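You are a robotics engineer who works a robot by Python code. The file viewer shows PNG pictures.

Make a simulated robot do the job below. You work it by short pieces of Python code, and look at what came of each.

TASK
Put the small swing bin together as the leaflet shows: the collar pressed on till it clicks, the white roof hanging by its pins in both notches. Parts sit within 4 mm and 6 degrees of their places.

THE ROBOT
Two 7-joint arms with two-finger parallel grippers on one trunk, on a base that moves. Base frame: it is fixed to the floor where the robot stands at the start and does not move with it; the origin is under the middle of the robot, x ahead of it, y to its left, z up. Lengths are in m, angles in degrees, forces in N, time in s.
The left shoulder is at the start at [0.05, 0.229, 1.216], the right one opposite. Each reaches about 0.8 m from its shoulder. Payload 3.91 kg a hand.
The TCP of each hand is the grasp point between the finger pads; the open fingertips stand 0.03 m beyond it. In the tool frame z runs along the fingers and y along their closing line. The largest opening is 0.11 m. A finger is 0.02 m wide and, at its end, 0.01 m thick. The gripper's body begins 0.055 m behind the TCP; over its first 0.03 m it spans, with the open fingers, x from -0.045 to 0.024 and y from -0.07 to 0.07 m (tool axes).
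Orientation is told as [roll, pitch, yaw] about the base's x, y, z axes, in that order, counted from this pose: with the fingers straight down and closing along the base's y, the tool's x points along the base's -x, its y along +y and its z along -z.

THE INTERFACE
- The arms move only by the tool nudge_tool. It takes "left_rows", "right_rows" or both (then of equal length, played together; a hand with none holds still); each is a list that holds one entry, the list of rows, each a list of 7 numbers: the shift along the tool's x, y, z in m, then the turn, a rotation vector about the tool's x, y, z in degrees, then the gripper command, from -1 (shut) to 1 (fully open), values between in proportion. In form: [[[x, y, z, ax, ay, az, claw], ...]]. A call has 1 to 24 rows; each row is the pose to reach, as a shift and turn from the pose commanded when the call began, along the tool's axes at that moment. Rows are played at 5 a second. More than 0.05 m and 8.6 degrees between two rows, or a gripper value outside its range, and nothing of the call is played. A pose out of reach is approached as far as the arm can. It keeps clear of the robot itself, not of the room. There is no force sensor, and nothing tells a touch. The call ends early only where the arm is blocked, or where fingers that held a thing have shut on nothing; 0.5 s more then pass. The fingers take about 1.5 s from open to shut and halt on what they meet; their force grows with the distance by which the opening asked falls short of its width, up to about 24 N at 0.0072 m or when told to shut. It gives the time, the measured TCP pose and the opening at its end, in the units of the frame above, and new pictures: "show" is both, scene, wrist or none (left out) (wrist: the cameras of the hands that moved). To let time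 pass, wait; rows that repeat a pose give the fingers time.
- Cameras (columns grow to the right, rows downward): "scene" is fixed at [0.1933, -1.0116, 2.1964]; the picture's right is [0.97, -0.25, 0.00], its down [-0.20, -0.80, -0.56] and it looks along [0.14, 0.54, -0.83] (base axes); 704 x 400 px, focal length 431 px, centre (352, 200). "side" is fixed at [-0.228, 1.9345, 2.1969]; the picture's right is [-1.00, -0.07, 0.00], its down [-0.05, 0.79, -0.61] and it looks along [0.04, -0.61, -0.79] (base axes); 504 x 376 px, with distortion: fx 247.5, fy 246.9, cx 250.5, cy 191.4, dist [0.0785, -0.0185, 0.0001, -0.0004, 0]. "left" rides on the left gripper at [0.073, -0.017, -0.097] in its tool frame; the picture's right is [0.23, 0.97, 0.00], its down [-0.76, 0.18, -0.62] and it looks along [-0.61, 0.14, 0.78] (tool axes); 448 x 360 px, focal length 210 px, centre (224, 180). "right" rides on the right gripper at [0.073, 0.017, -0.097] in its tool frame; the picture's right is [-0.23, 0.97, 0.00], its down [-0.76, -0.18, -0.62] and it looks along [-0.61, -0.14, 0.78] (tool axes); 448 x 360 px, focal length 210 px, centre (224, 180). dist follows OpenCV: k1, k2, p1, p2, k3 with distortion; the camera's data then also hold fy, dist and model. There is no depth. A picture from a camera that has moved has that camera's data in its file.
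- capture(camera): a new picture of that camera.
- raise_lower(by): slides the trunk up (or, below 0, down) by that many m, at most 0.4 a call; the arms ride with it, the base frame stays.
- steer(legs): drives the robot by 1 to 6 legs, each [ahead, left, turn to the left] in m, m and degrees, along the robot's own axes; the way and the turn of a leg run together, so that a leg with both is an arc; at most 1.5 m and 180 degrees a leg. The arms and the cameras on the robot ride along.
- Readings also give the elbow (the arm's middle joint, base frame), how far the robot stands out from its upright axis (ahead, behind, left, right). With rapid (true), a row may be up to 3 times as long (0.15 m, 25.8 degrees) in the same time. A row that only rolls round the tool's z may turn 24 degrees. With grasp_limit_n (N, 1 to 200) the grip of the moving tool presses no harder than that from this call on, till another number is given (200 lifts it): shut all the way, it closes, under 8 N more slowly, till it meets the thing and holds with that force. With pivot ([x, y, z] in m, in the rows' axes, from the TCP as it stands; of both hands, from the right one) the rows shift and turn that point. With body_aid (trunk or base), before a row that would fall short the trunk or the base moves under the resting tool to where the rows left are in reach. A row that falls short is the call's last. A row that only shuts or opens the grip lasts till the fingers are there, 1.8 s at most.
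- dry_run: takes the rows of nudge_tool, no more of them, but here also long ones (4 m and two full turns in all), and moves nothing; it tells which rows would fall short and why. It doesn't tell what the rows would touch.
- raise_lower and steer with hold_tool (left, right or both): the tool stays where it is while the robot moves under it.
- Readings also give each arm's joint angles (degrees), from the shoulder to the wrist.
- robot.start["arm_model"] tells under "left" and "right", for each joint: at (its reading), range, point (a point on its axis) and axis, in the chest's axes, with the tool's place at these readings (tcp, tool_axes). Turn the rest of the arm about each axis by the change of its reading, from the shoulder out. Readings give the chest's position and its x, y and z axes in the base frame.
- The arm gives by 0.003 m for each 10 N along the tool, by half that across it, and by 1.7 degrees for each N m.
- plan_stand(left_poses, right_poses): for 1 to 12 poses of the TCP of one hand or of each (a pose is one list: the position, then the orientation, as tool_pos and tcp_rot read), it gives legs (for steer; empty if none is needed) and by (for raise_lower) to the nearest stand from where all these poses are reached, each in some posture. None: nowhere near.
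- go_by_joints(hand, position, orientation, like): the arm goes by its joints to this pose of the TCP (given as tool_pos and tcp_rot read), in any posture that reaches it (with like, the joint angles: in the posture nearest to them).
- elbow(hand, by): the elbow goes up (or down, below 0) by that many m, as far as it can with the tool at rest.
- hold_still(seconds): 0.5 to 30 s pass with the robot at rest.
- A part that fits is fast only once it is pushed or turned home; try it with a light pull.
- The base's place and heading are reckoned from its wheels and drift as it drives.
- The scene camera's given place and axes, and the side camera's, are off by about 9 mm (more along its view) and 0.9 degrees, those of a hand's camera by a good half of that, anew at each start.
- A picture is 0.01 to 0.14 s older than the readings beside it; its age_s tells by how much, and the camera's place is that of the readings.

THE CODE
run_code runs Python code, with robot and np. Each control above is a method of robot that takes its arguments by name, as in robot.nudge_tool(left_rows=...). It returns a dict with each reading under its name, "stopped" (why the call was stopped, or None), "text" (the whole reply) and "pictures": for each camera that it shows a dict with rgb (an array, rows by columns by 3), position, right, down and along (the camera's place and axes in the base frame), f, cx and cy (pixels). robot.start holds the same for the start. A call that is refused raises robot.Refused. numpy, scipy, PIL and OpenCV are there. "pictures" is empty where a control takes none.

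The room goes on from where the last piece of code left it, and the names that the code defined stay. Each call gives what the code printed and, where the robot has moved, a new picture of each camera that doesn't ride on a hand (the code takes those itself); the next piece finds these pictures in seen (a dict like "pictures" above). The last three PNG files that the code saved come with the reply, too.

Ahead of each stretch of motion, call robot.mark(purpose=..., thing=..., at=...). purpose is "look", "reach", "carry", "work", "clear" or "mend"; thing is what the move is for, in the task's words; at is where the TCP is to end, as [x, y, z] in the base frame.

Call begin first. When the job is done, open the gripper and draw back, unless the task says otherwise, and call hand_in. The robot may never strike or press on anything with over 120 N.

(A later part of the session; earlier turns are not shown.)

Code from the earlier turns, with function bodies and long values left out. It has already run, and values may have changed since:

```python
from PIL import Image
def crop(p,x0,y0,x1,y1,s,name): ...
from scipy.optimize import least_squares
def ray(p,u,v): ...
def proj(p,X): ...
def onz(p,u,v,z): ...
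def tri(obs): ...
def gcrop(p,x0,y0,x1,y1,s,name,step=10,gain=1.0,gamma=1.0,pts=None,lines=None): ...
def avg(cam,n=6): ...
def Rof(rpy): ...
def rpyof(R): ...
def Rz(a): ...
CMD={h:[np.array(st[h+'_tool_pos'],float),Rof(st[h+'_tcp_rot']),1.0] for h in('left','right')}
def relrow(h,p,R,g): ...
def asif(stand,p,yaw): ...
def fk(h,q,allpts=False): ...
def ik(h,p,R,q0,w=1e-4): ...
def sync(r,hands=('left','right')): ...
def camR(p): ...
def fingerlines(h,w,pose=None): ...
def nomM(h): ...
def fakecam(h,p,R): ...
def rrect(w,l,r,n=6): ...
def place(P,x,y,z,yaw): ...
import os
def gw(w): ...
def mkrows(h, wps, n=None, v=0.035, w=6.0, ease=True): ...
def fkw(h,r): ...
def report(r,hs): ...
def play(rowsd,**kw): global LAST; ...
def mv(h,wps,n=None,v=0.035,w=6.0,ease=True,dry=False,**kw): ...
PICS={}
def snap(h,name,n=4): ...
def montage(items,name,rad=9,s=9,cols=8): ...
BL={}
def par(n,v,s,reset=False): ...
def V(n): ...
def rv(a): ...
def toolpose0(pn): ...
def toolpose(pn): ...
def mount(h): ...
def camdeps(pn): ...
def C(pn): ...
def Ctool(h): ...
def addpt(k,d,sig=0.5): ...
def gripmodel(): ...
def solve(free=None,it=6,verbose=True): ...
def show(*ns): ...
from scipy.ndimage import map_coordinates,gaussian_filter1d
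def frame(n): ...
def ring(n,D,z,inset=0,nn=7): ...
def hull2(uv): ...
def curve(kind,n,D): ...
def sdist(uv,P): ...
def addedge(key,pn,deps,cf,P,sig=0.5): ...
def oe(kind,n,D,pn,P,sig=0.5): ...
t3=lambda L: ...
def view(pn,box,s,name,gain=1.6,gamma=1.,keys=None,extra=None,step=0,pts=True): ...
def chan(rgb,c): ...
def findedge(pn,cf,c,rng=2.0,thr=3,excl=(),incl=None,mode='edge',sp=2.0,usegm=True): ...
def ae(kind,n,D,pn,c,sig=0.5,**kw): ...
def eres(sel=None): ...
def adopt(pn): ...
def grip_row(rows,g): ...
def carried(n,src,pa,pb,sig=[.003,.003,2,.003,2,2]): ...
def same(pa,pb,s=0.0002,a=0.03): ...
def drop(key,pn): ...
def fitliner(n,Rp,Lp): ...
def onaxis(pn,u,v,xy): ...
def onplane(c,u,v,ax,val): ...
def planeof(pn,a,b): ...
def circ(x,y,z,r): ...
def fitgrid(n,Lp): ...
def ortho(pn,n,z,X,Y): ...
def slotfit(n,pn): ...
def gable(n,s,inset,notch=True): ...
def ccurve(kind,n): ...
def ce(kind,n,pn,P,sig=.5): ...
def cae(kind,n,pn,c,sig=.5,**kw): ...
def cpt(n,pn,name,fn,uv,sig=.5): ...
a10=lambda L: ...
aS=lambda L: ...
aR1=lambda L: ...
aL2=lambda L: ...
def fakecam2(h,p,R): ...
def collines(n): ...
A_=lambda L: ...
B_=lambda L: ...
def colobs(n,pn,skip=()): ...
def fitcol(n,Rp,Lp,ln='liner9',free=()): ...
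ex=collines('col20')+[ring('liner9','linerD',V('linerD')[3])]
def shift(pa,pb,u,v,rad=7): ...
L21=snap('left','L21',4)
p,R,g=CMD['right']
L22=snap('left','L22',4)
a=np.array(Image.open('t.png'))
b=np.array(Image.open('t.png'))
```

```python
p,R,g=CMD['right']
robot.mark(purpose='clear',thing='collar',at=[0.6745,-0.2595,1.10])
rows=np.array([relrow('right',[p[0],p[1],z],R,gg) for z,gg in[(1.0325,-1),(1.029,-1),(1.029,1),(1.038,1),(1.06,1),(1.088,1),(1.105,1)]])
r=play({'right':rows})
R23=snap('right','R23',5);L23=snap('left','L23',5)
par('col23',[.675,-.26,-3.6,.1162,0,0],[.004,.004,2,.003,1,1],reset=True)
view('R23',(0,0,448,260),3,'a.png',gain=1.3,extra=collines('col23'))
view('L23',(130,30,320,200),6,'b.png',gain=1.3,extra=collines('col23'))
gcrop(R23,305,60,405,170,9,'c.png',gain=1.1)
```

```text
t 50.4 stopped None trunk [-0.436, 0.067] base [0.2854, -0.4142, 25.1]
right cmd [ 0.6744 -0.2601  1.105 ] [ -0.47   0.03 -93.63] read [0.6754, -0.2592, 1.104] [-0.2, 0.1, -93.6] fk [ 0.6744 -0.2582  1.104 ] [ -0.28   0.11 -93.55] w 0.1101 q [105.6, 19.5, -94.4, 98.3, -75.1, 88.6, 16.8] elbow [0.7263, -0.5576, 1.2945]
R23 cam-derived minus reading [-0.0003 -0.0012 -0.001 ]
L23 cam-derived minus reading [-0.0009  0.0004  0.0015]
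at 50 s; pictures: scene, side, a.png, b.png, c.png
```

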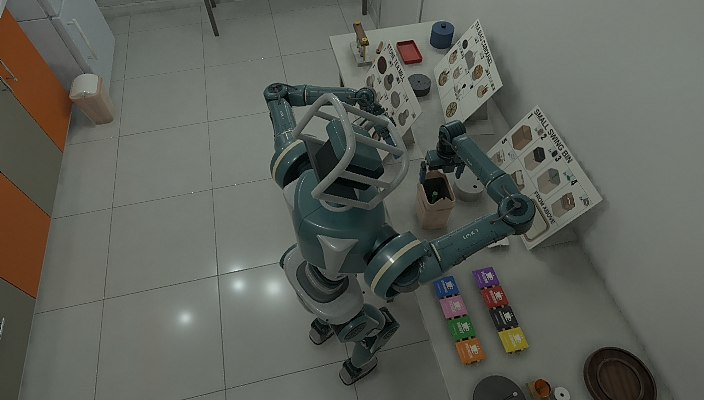

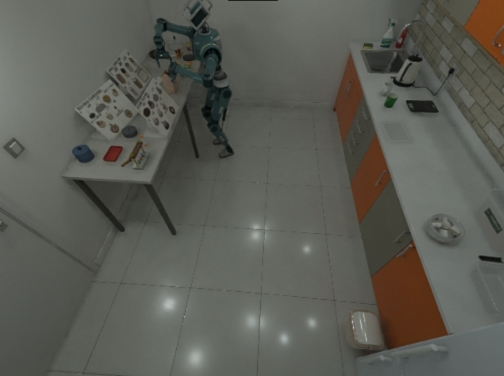

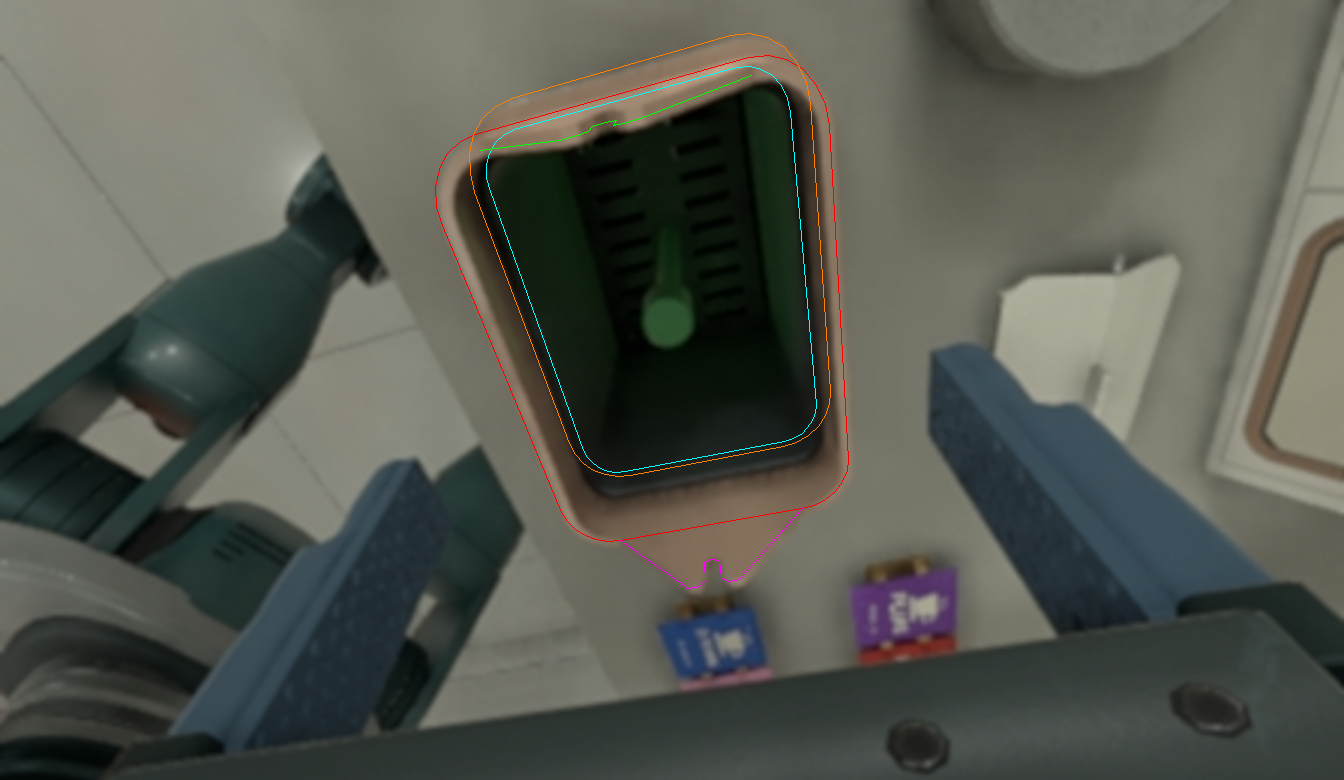

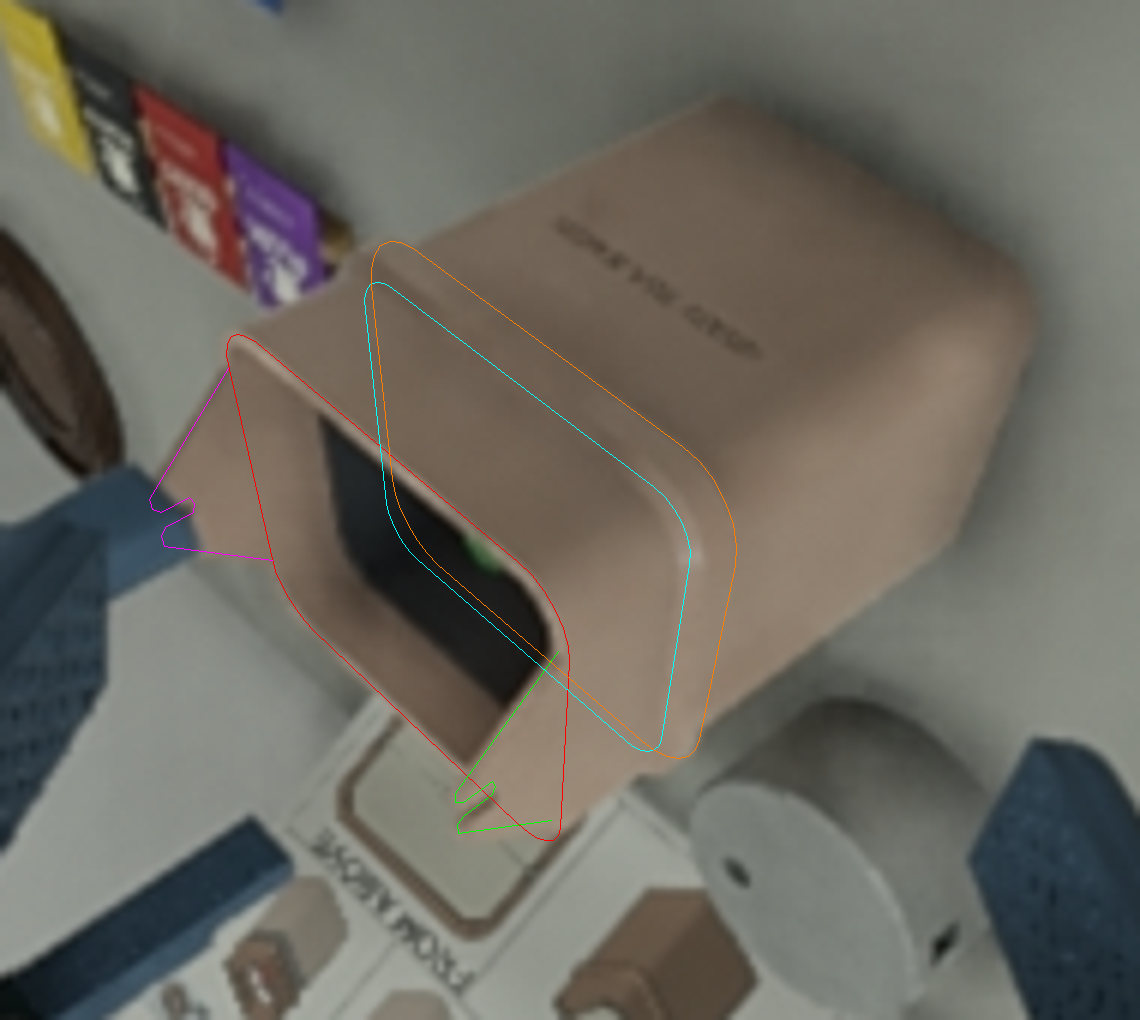

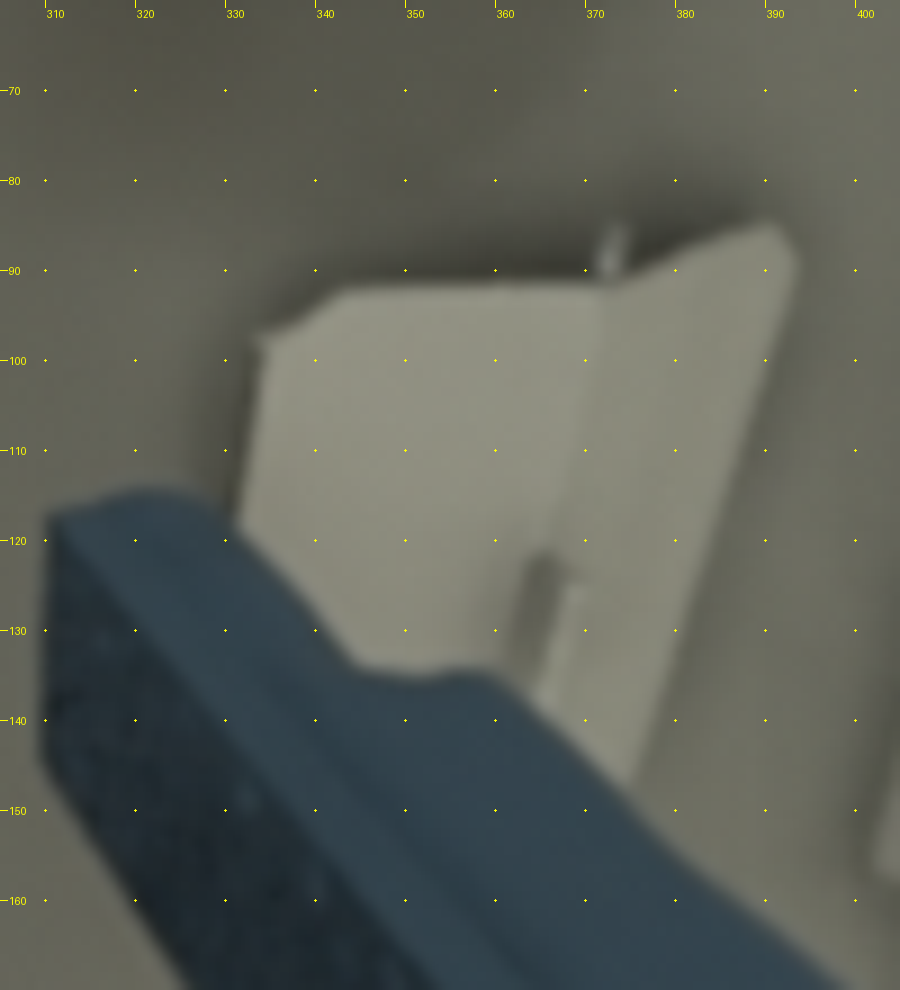

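```python
gcrop(PICS['R5'],335,0,448,125,8,'a.png',gain=1.1)
gcrop(PICS['R4'],325,0,448,115,8,'b.png',gain=1.1)
gcrop(PICS['L14'],75,120,195,200,9,'t.png',gain=1.0);a=np.array(Image.open('t.png'));gcrop(PICS['R9'],328,100,448,180,9,'t.png',gain=1.0);b=np.array(Image.open('t.png'));os.remove('t.png')
Image.fromarray(np.vstack([a,b])).save('c.png')
```

```text
at 50 s; pictures: a.png, b.png, c.png
```

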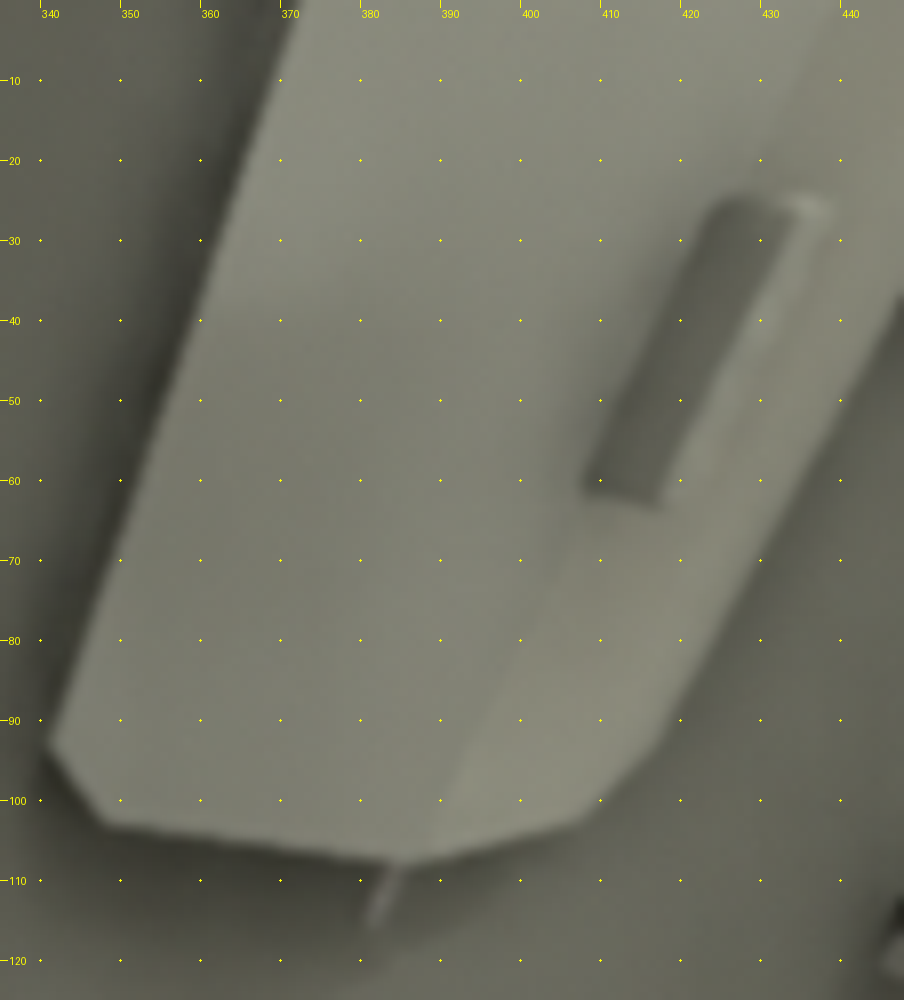

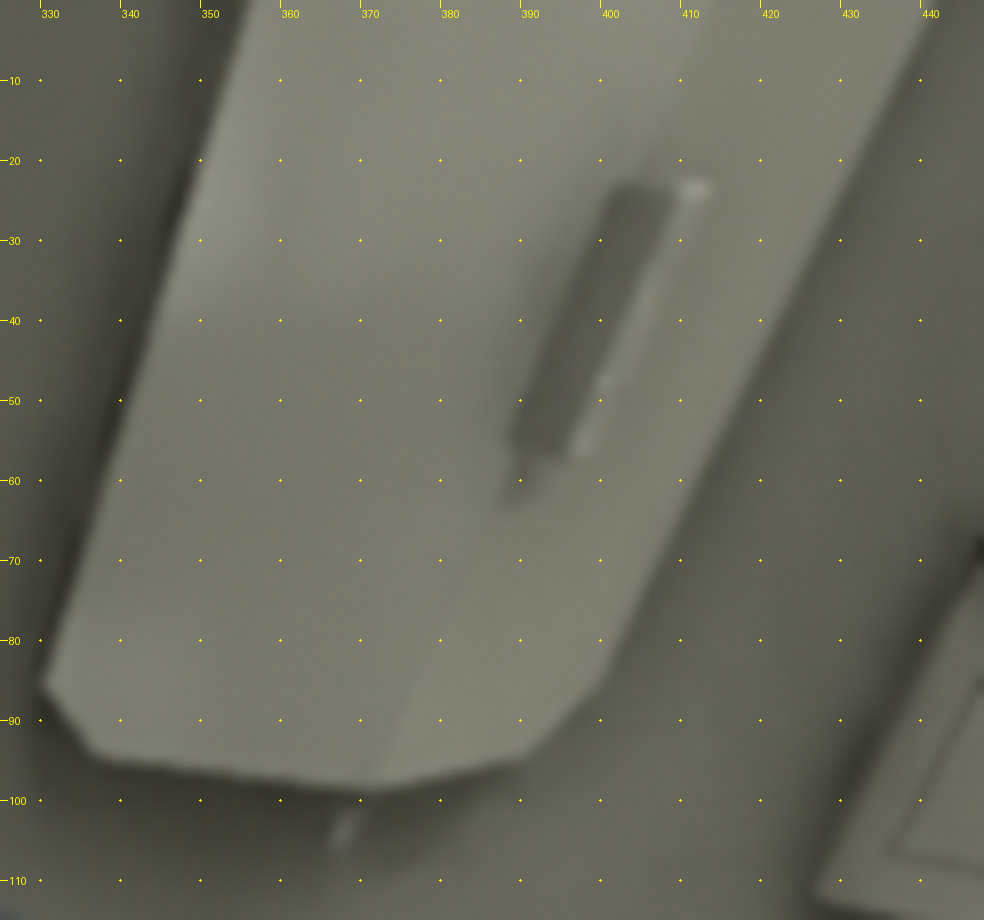

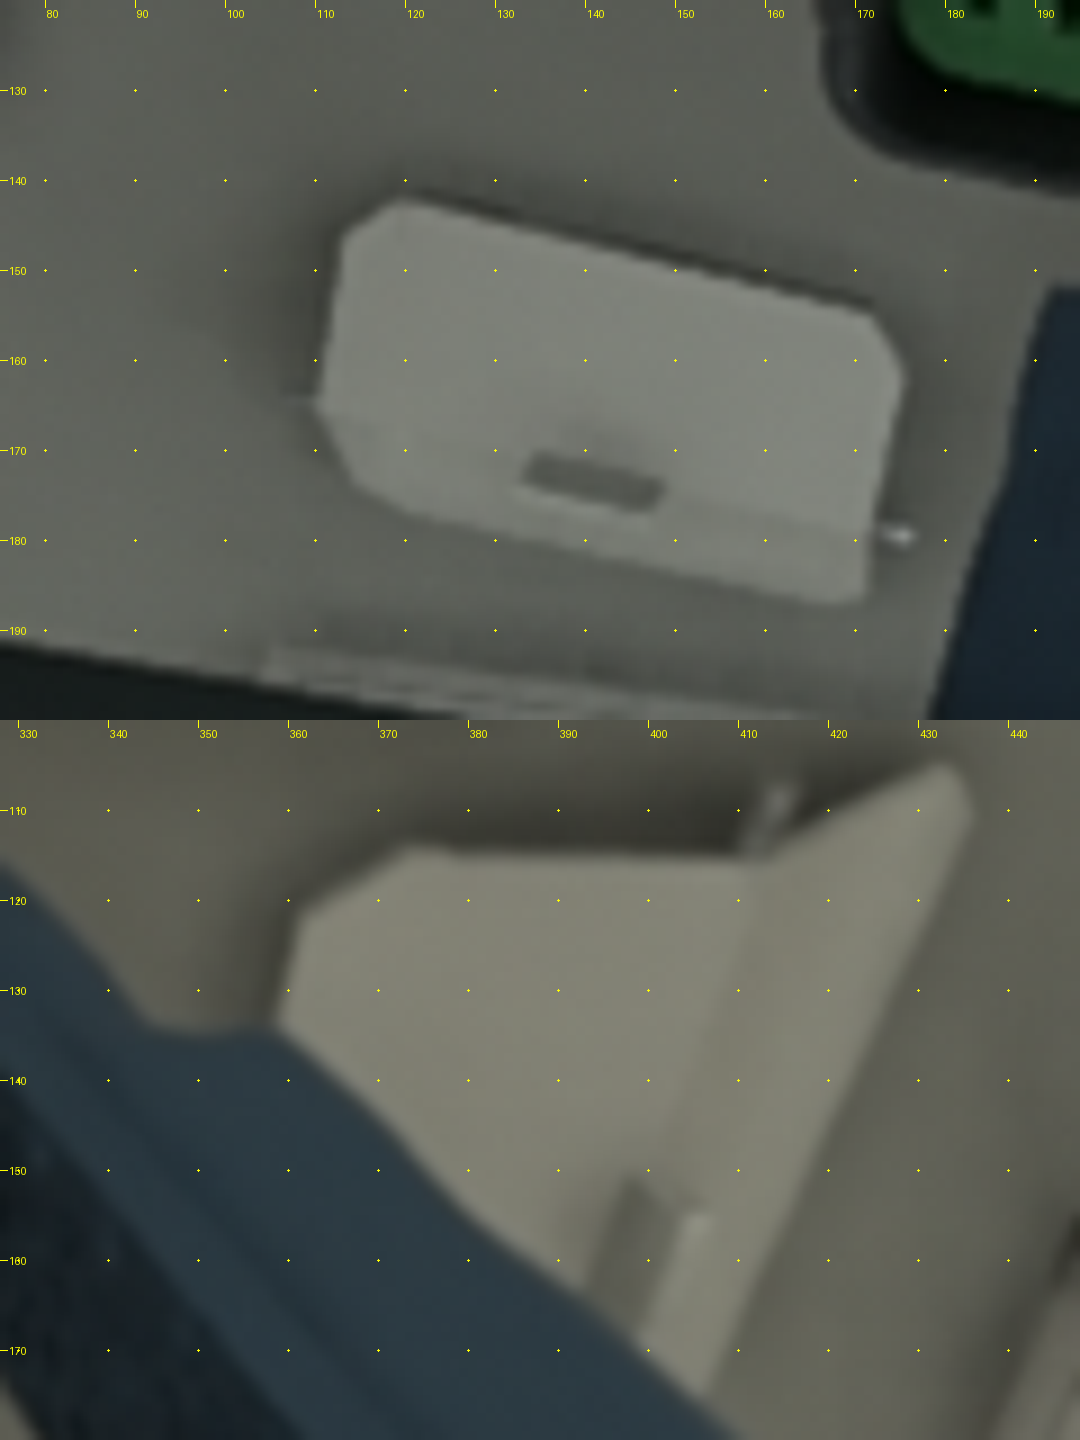

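```python
par('roof',[.864,-.392,-6.7,0,0,0],[.05,.05,10,1e-5,1e-3,1e-3])
par('roofD',[.041,.055,.007,.008,.003,.026,.065,.022,.015,.002,.037],[.01,.01,.005,.005,.002,.01,.01,.01,.01,.001,.01])
def roofpt(k):
    a,L,cx,cy,ze,zr,Lp,zp,fl,ft,zf=V('roofD');s=[1 if ch=='+' else -1 for ch in k[1:]]
    if k[0]=='e': return (s[0]*a,s[1]*(L-cy),ze)
    if k[0]=='c': return (s[0]*(a-cx),s[1]*L,ze+(zr-ze)*cx/a)
    if k[0]=='r': return (0,s[0]*L,zr)
    if k[0]=='p': return (0,s[0]*Lp,zp)
    if k[0]=='q': return (0,s[0]*L,zp)
    if k[0]=='t': return (s[0]*ft,s[1]*fl,zf)
    if k[0]=='b': return (s[0]*ft,s[1]*fl,zr-(zr-ze)*ft/a)
def roofW(n,ks):
    p,R=frame(n);return np.array([roofpt(k) for k in ks])@R.T+p
def rooflines(n): return [roofW(n,'e-- c-- r- c+- e+- e++ c++ r+ c-+ e-+ e--'.split()),roofW(n,'b-- t-- t-+ b-+ b-- b+- t+- t++ t-+'.split()),roofW(n,['p-','q-']),roofW(n,['p+','q+'])]
def roofobs(n,pn,d,org=(0,0),s=1,sig=.6):
    ks=list(d);U=np.array([d[k] for k in ks],float)/s+org
    BL[('pt',n,pn)]=(camdeps(pn)+[n,'roofD','zt'],lambda:((proj(C(pn),roofW(n,ks))-U)/sig).ravel())
roofobs('roof','R5',{'e--':(47,747),'c--':(104,824),'r-':(422,864),'c+-':(582,821),'e+-':(657,747),'p-':(372,927),'b--':(580,492),'t--':(655,510),'b-+':(712,200),'t-+':(802,208),'t++':(830,205)},(335,0),8,1.)
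roofobs('roof','R4',{'e--':(43,683),'c--':(94,757),'r-':(375,793),'c+-':(527,756),'e+-':(600,684),'p-':(338,850),'b--':(504,446),'t--':(567,459),'b-+':(614,183),'t-+':(682,188),'t++':(710,186)},(325,0),8,1.)
roofobs('roof','L14',{'e--':(400,198),'c--':(342,236),'r-':(316,410),'c+-':(354,483),'e+-':(408,513),'e-+':(871,314),'c-+':(905,376),'r+':(871,535),'c++':(866,600),'p+':(914,537),'p-':(281,400),'b--':(533,452),'t--':(518,482),'b-+':(667,483),'t-+':(655,513)},(75,120),9)
roofobs('roof','R9',{'e-+':(300,197),'c-+':(408,127),'r+':(764,140),'c++':(944,42),'e++':(974,90),'p+':(785,63),'b-+':(630,458),'t-+':(683,495),'t++':(712,492)},(328,100),9)
roofobs('roof','R23',{'e-+':(264,340),'c-+':(342,290),'r+':(612,286),'c++':(771,222),'e++':(799,263),'p+':(619,224),'b-+':(533,550),'t-+':(565,583)},(305,60),9)
same('L19','L23',.0005,.1)
for it in range(2):
    rg=3.5 if it==0 else 2
    cae('out','col23','R23','tan',rng=2,excl=[(155,0,262,48),(205,168,270,200)],sig=1)
    cae('g+i','col23','R23','dark',rng=rg,thr=8,excl=[(0,0,166,200),(190,0,208,200),(248,0,400,200)])
    ce('g-o','col23','R23',findedge('R23',lambda c:ccurve('g-o','col23')(c)[::-1],'tan',rng=2,excl=[(230,180,246,200)]),1)
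    cae('in','col23','R23','dark',rng=2,thr=4,excl=[(155,0,262,55),(150,150,290,200)])
    cae('in','col23','L23','dark',rng=2,thr=8,incl=[(186,95,225,135)],excl=[(170,125,205,170)])
    cae('out','col23','L23','tan',rng=2,incl=[(176,126,206,158)],sig=1)
    ce('g-o','col23','L23',findedge('L23',lambda c:ccurve('g-o','col23')(c)[::-1],'tan',rng=2,excl=[(140,108,162,125)]),1)
    solve(it=4)
show('m_right','zt','roof','roofD','col23','colD','colE','bodyD','p_R23');eres(['R23','L23']);print(toolpose('R23')[0],rpyof(toolpose('R23')[1]))
view('R23',(135,0,410,210),4.5,'a.png',gain=1.3,extra=rooflines('roof'));view('L23',(140,60,260,180),7,'b.png');view('R5',(335,0,448,125),6,'c.png',gain=1.1,extra=rooflines('roof'))
```

```text
rms 0.2591997790312673 7620
rms 0.25895876154739905 7645
m_right [-0.0042 -0.0012  0.0061 -0.0788 -0.4405 -0.4034] +- [0.0002 0.0002 0.0005 0.0459 0.0608 0.0568]
zt [0.8617] +- [0.0005]
roof [ 0.8646 -0.3925 -6.4386  0.     -0.     -0.    ] +- [0.0007 0.0006 0.2104 0.     0.001  0.001 ]
roofD [0.0424 0.0578 0.0094 0.0092 0.0042 0.0257 0.0666 0.0235 0.0135 0.0016
 0.0364] +- [0.0003 0.0003 0.0004 0.0004 0.001  0.001  0.0004 0.0011 0.0002 0.0002
 0.0009]
col23 [ 0.6749 -0.2612 -3.5858  0.1166 -0.0975  0.8747] +- [0.0006 0.0006 0.1491 0.0006 0.2038 0.3042]
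colD [0.0952 0.1229 0.016  0.0463 0.0032] +- [0.0003 0.0004 0.0002 0.0005 0.    ]
colE [0.0036 0.0071 0.0076 0.076  0.008  0.0317 0.0645] +- [0.0001 0.0006 0.0013 0.0006 0.0001 0.0002 0.001 ]
bodyD [0.0952 0.123  0.0162 0.1228 0.0022] +- [0.0002 0.0002 0.0002 0.0003 0.0001]
p_R23 [-0.0002  0.0003 -0.0004  0.0168  0.014   0.0304] +- [0.0005 0.0006 0.0006 0.0883 0.0854 0.0896]
('out', 'col23') R23 157 med 0.4 mad 0.4
('g+i', 'col23') R23 33 med 0.0 mad 0.1
('g-o', 'col23') R23 31 med -0.05 mad 0.13
('in', 'col23') R23 114 med -0.1 mad 0.1
('in', 'col23') L23 24 med 0.01 mad 0.02
('out', 'col23') L23 22 med -0.22 mad 0.22
('g-o', 'col23') L23 15 med 0.2 mad 0.2
[ 0.6751 -0.2595  1.1031] [ -0.2818   0.0662 -93.5972]
at 50 s; pictures: a.png, b.png, c.png
```

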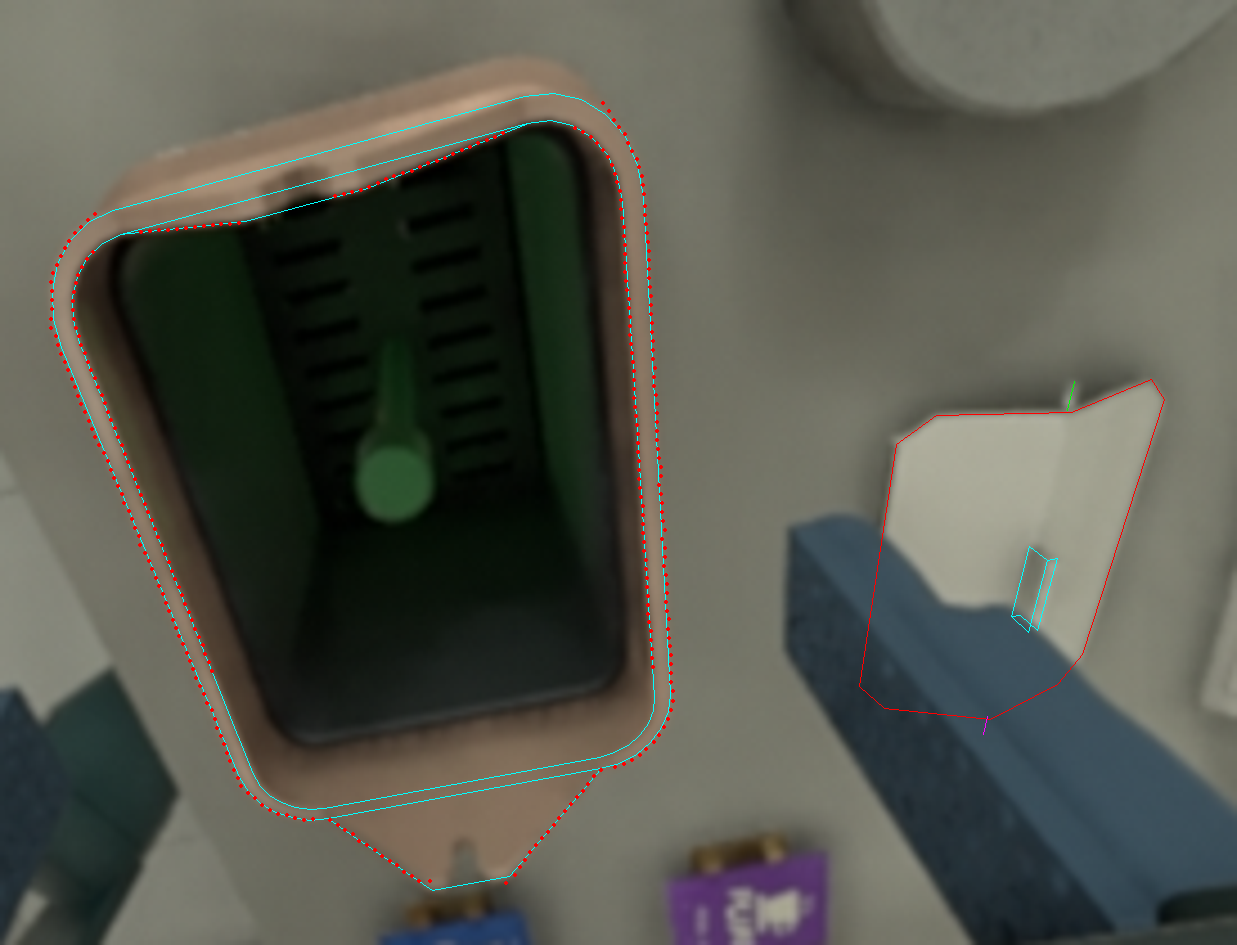

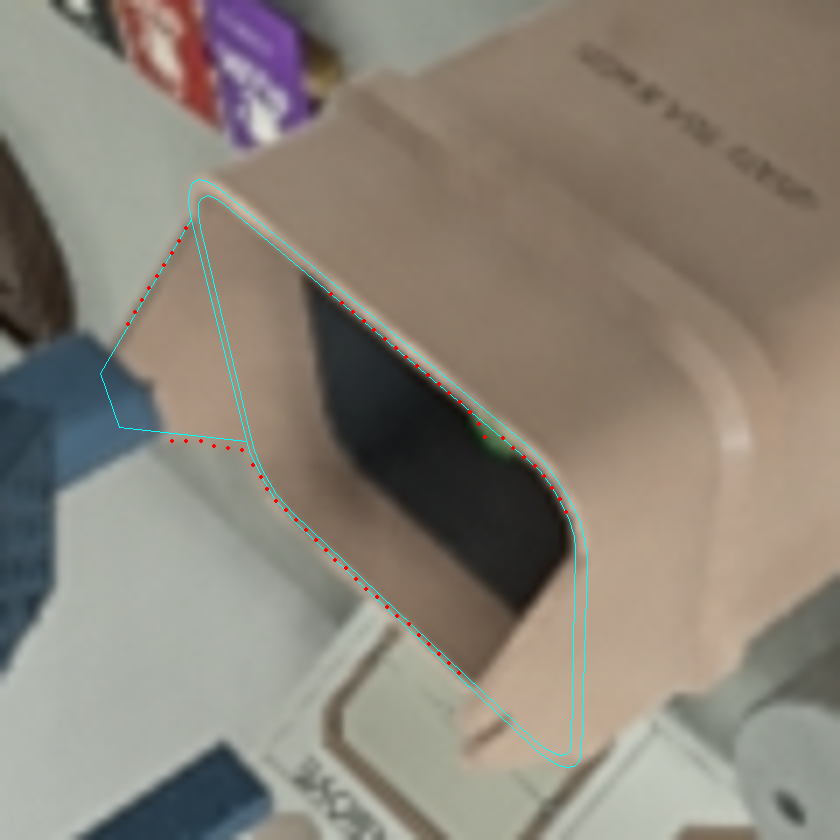

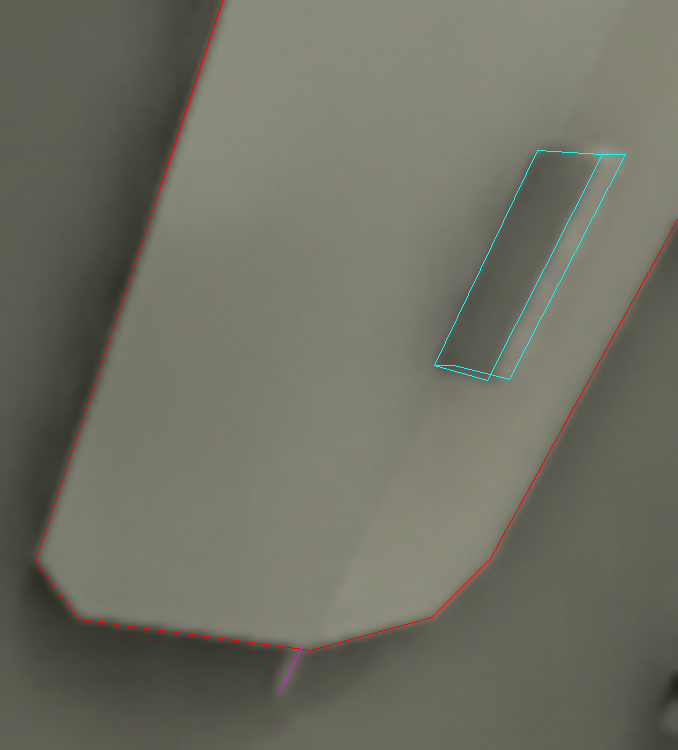

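```python
adopt('R23')
v=V('roof')
robot.mark(purpose='reach',thing='white roof',at=[float(v[0]),float(v[1]),0.9185])
r=mv('right',[([0.76,-0.325,1.095],[0,0,-95],gw(.075)),([0.845,-0.382,1.02],[0,0,-96.2],gw(.04)),([v[0],v[1],0.955],[0,0,v[2]-90],gw(.026))],v=0.033)
R24=snap('right','R24',5)
view('R24',(120,0,340,190),5.5,'a.png',gain=1.1,extra=rooflines('roof'))
gcrop(R24,120,0,340,190,5.5,'b.png',gain=1.1)
```

```text
adopt right [ 0.6751 -0.2595  1.1031] [ -0.28   0.07 -93.6 ] diff [ 0.0007  0.0006 -0.0019]
t 53.0 stopped None trunk [-0.436, 0.067] base [0.2854, -0.4142, 25.1]
right cmd [ 0.8646 -0.3925  0.955 ] [  0.     0.   -96.44] read [0.8641, -0.3939, 0.9546] [-0.2, -0.3, -96.5] fk [ 0.8645 -0.3921  0.9546] [ -0.19  -0.23 -96.63] w 0.0277 q [90.6, 38.4, -104.2, 81.0, -87.2, 76.7, -16.0] elbow [0.736, -0.6548, 1.2173]
R24 cam-derived minus reading [-0.0005  0.0008 -0.    ]
at 53 s; pictures: scene, side, a.png, b.png
```

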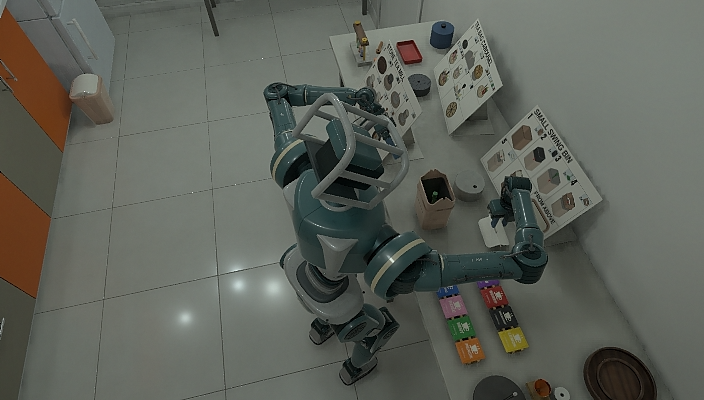

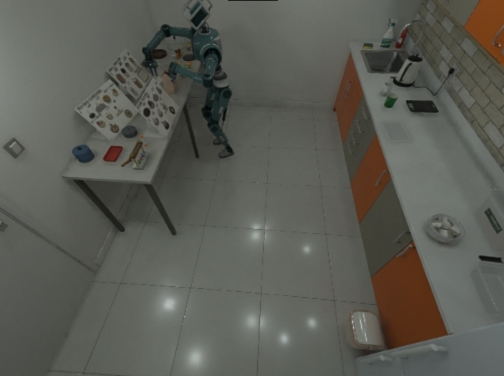

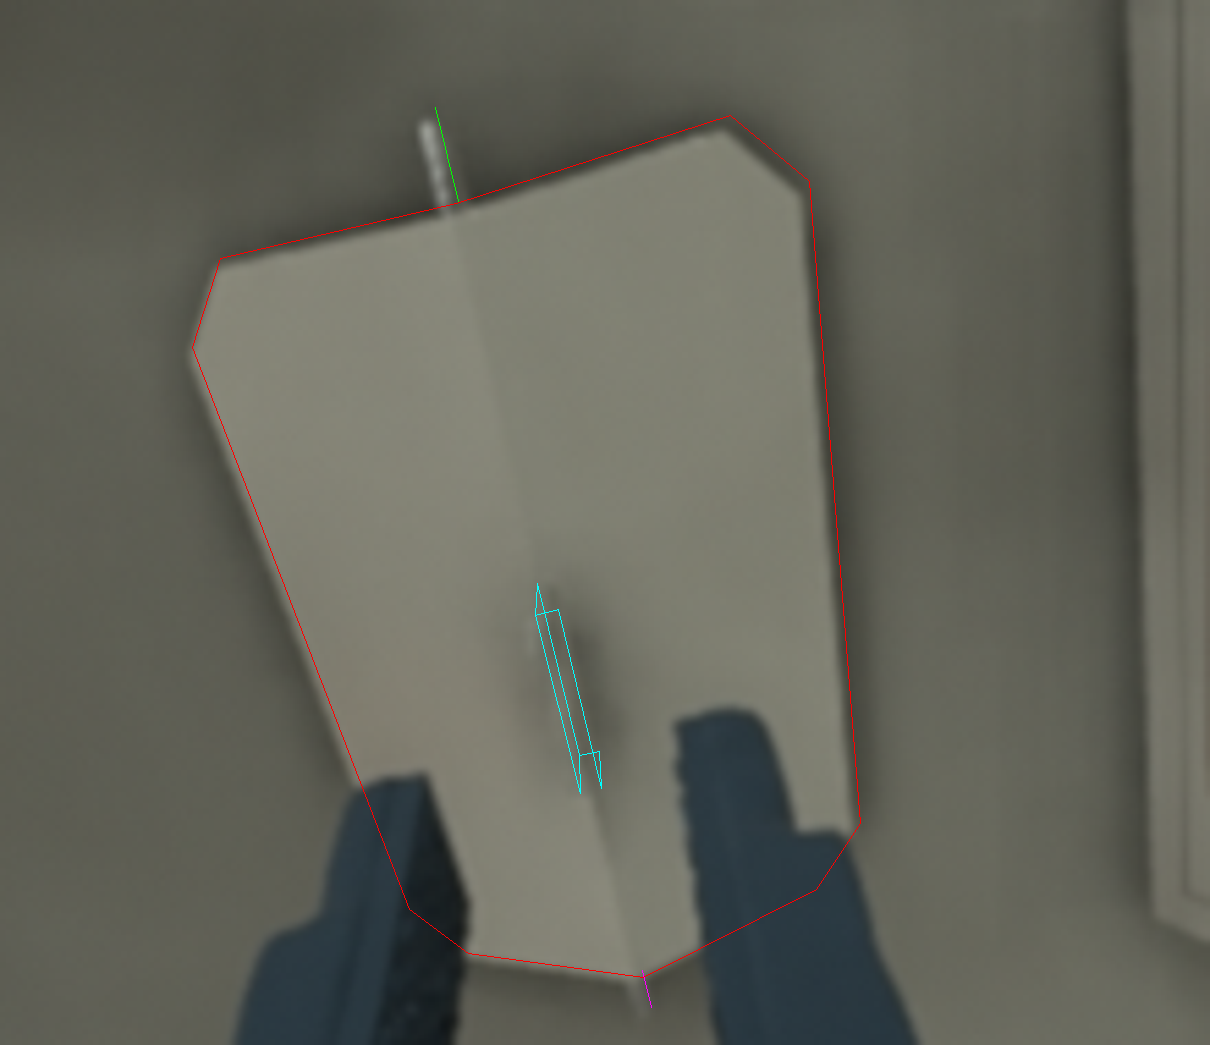

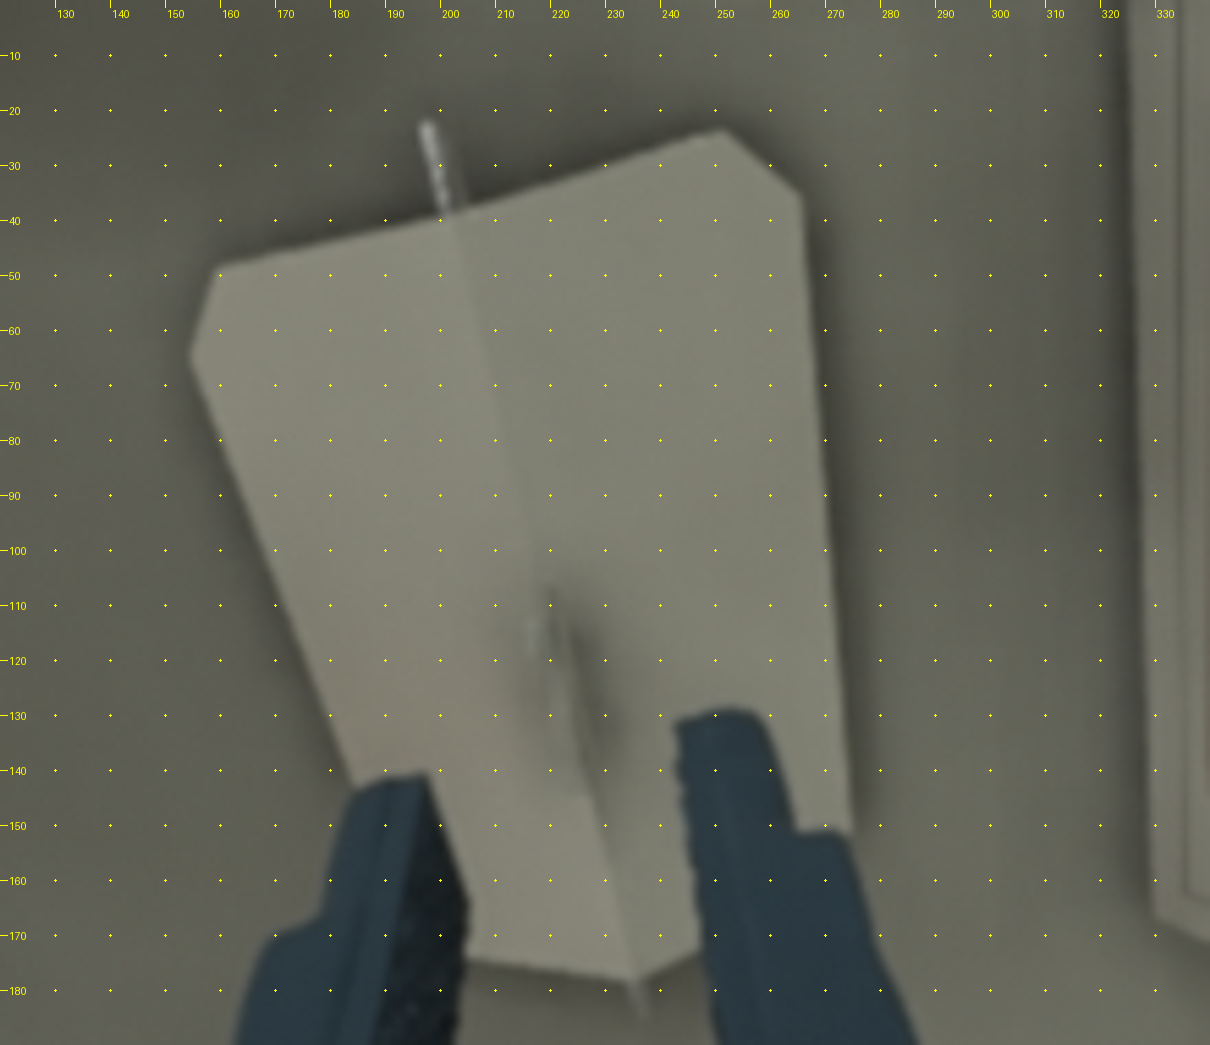

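```python
OUTL='e-- c-- r- c+- e+- e++ c++ r+ c-+ e-+ e--'.split()
def roofedge(n,pn,sig=.5,**kw):
    cf=lambda c:proj(c,roofW(n,OUTL))
    addedge(('outl',n),pn,[n,'roofD','zt'],cf,findedge(pn,cf,'lum',usegm=False,**kw),sig)
roofobs('roof','R24',{'e-+':(189,358),'c-+':(217,266),'r+':(454,212),'c++':(723,128),'e++':(802,194),'r-':(636,982),'p+':(433,119),'p-':(644,1016)},(120,0),5.5,.5)
addpt('leafBR',{'R24':(330,166.7)})
solve(it=3);roofedge('roof','R24',rng=2,thr=5,excl=[(150,140,207,200),(245,148,290,200)]);solve(it=3)
show('m_right','zt','roof','roofD','p_R24','grip');pt,Rt=toolpose('R24');print(pt,rpyof(Rt));eres(['R24'])
print('ridge z',V('zt')+V('roofD')[5],'tab top',V('zt')+V('roofD')[10])
```

```text
rms 0.26005703933904534 7663
rms 0.2576142473826726 7846
m_right [-0.0042 -0.0011  0.006  -0.0819 -0.4303 -0.3981] +- [0.0002 0.0002 0.0005 0.0452 0.0604 0.0557]
zt [0.8617] +- [0.0005]
roof [ 0.8642 -0.3924 -6.626   0.     -0.      0.    ] +- [0.0005 0.0004 0.1283 0.     0.001  0.001 ]
roofD [0.0423 0.0577 0.0094 0.0093 0.0046 0.0258 0.0665 0.024  0.0135 0.0015
 0.0367] +- [0.0002 0.0002 0.0002 0.0002 0.0008 0.0007 0.0003 0.0008 0.0002 0.0002
 0.0007]
p_R24 [ 0.0007  0.0007  0.0002  0.0226 -0.051   0.0433] +- [0.0005 0.0004 0.0005 0.0959 0.0953 0.0906]
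grip [ 0.0093  0.0297  0.0554  0.023  -0.0634  0.0251  0.0457] +- [0.0001 0.0005 0.0001 0.0004 0.0006 0.0002 0.0003]
[ 0.8646 -0.3929  0.9548] [ -0.1678  -0.311  -96.5122]
('outl', 'roof') R24 183 med -0.02 mad 0.1
ridge z [0.8874] tab top [0.8983]
at 53 s; pictures: none, as the robot has not moved
```

```python
pt,Rt=toolpose('R24');CMD['right'][0]=pt.copy()
v=V('roof')
rows=mkrows('right',[([v[0],v[1],0.9183],[0.1,0.15,v[2]-90+0.07],gw(.018))],v=0.013)
r=play({'right':grip_row(rows,-1)})
R25=snap('right','R25',5)
view('R25',(110,0,330,215),5,'a.png',gain=1.1,extra=rooflines('roof'))
```

```text
t 54.5 stopped None trunk [-0.436, 0.067] base [0.2854, -0.4142, 25.1]
right cmd [ 0.8642 -0.3924  0.9183] [  0.1    0.15 -96.56] read [0.8638, -0.3918, 0.9182] [0.4, 0.2, -96.6] fk [ 0.8633 -0.3916  0.9176] [  0.34  -0.01 -96.47] w 0.0032 q [86.8, 37.5, -105.2, 79.7, -89.8, 72.6, -15.8] elbow [0.7373, -0.6508, 1.1963]
R25 cam-derived minus reading [ 0.0005  0.0002 -0.0013]
at 55 s; pictures: scene, side, a.png
```

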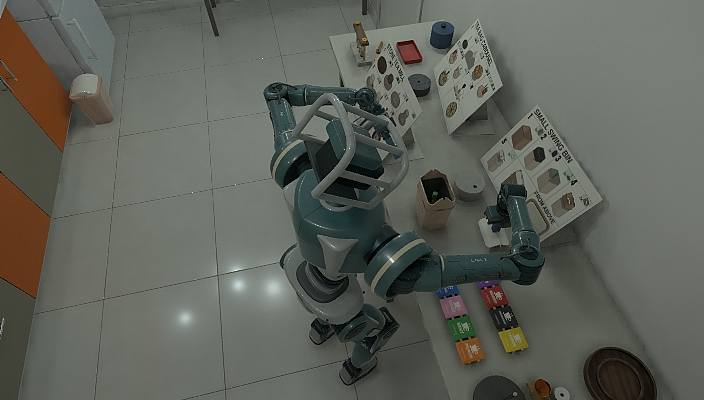

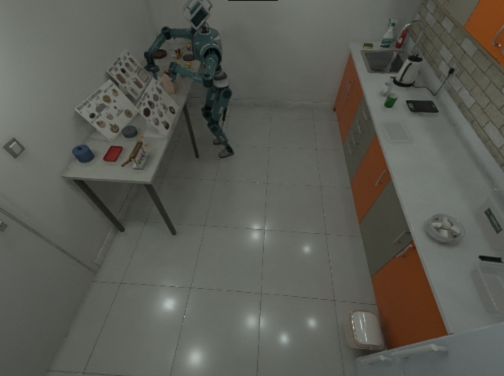

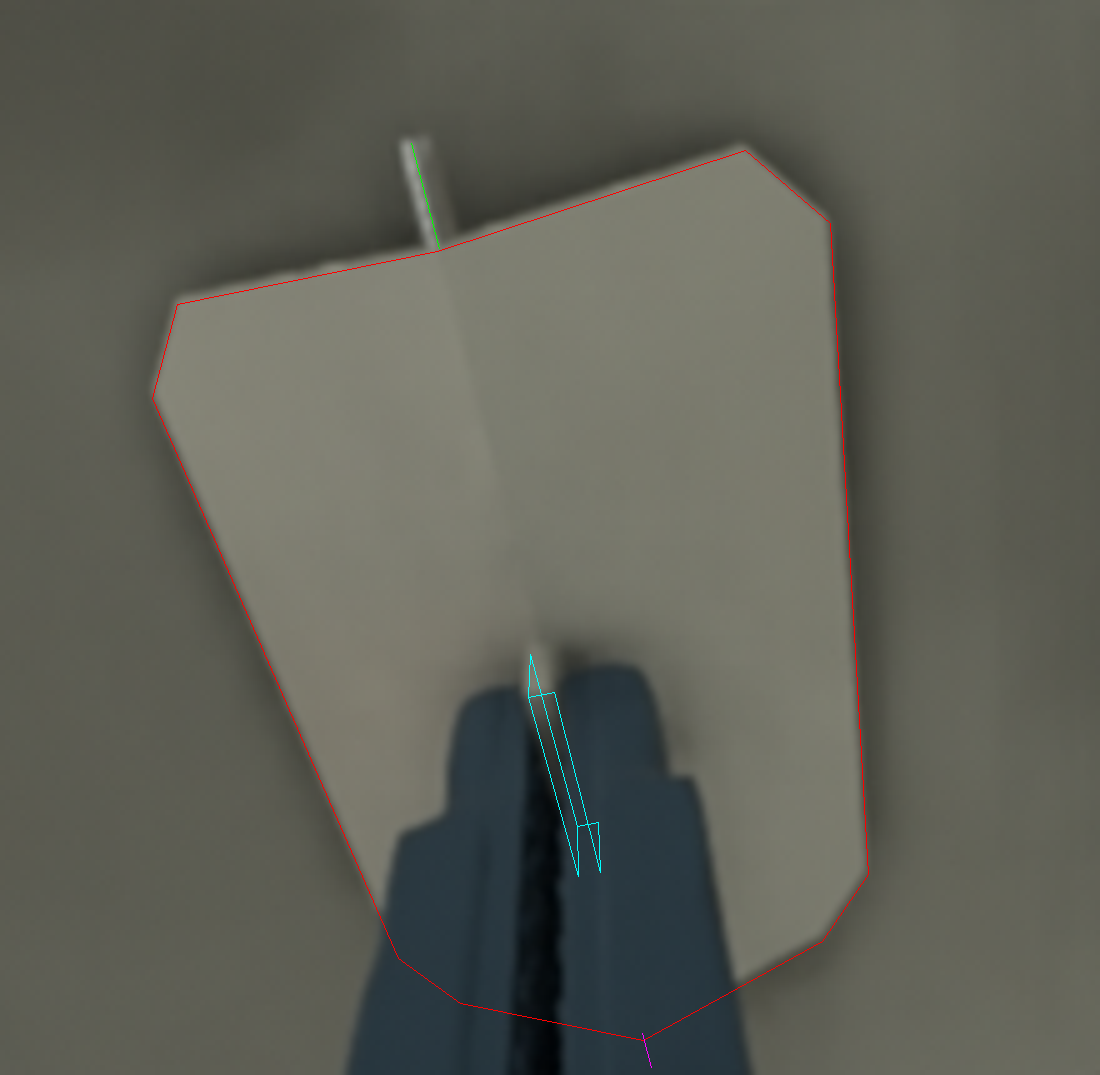

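```python
par('roof25',V('roof'),[.001,.0003,.5,1e-5,.3,.3],reset=True)
FX=[(178,178,260,260)]
for it in range(2):
    roofedge('roof25','R25',rng=2.5,thr=5,excl=FX);solve(['roof25','p_R25'],it=4)
pt,Rt=toolpose('R25');pr,Rr=frame('roof25');off=Rt.T@(pr+Rr@[0,0,.024]-pt);show('roof25');print(pt,rpyof(Rt),'pin axis in tool',off)
pc,Rc_=frame('col23');N=pc+Rc_@[0,0,.071];print('notch middle',N)
Rgoal=Rz(V('col23')[2])@Rr.T@Rt;goal=np.array([N[0],N[1],1.0543+0.010])-Rgoal@off;print(goal,rpyof(Rgoal))
CMD['right'][0]=pt.copy()
Rcmd=Rof([0.1,0.05,rpyof(Rgoal)[2]])
robot.mark(purpose='carry',thing='white roof',at=[float(x) for x in goal])
r=mv('right',[([pt[0]-.002,pt[1]+.001,0.97],None,None),([0.835,-0.372,1.085],[0.1,0.1,-95.5],None),([0.76,-0.32,1.128],[0.1,0.05,-94.3],None),([goal[0]+.004,goal[1]-.003,1.122],Rcmd,None),(goal,Rcmd,None)],v=0.028)
R26=snap('right','R26',5);L26=snap('left','L26',5)
carried('roof26','roof25','R25','R26',sig=[.002,.002,1,.001,.5,.5])
view('R26',(110,0,330,215),5,'a.png',gain=1.1,extra=rooflines('roof26')+[gable('col23',1,0)])
view('L26',(130,60,260,190),7,'b.png',gain=1.3,extra=rooflines('roof26'))
```

```text
rms 0.08876553089914893 214
rms 0.09142987968448785 215
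roof25 [ 0.8642 -0.3923 -6.6715 -0.     -0.0334 -0.0024] +- [0.0006 0.0003 0.179  0.     0.2226 0.2864]
[ 0.8641 -0.3922  0.9184] [  0.3635   0.1749 -96.5934] pin axis in tool [-0.0002 -0.0001  0.0327]
notch middle [ 0.676  -0.2613  1.0493]
[ 0.6758 -0.2612  1.097 ] [  0.3611   0.2083 -93.5293]
t 58.1 stopped None trunk [-0.436, 0.067] base [0.2854, -0.4142, 25.1]
right cmd [ 0.6758 -0.2612  1.097 ] [  0.1    0.05 -93.53] read [0.6755, -0.2612, 1.098] [0.1, 0.0, -93.7] fk [ 0.676  -0.26    1.0981] [  0.05   0.16 -93.71] w 0.0032 q [105.0, 19.9, -94.7, 98.9, -76.1, 88.2, 17.1] elbow [0.7283, -0.56, 1.2896]
R26 cam-derived minus reading [-0.0001 -0.0004 -0.0018]
predicted roof26 [ 0.6753 -0.2616 -3.8273  0.1788 -0.1405  0.3047]
L26 cam-derived minus reading [-0.0021  0.      0.0006]
at 58 s; pictures: scene, side, a.png, b.png
```

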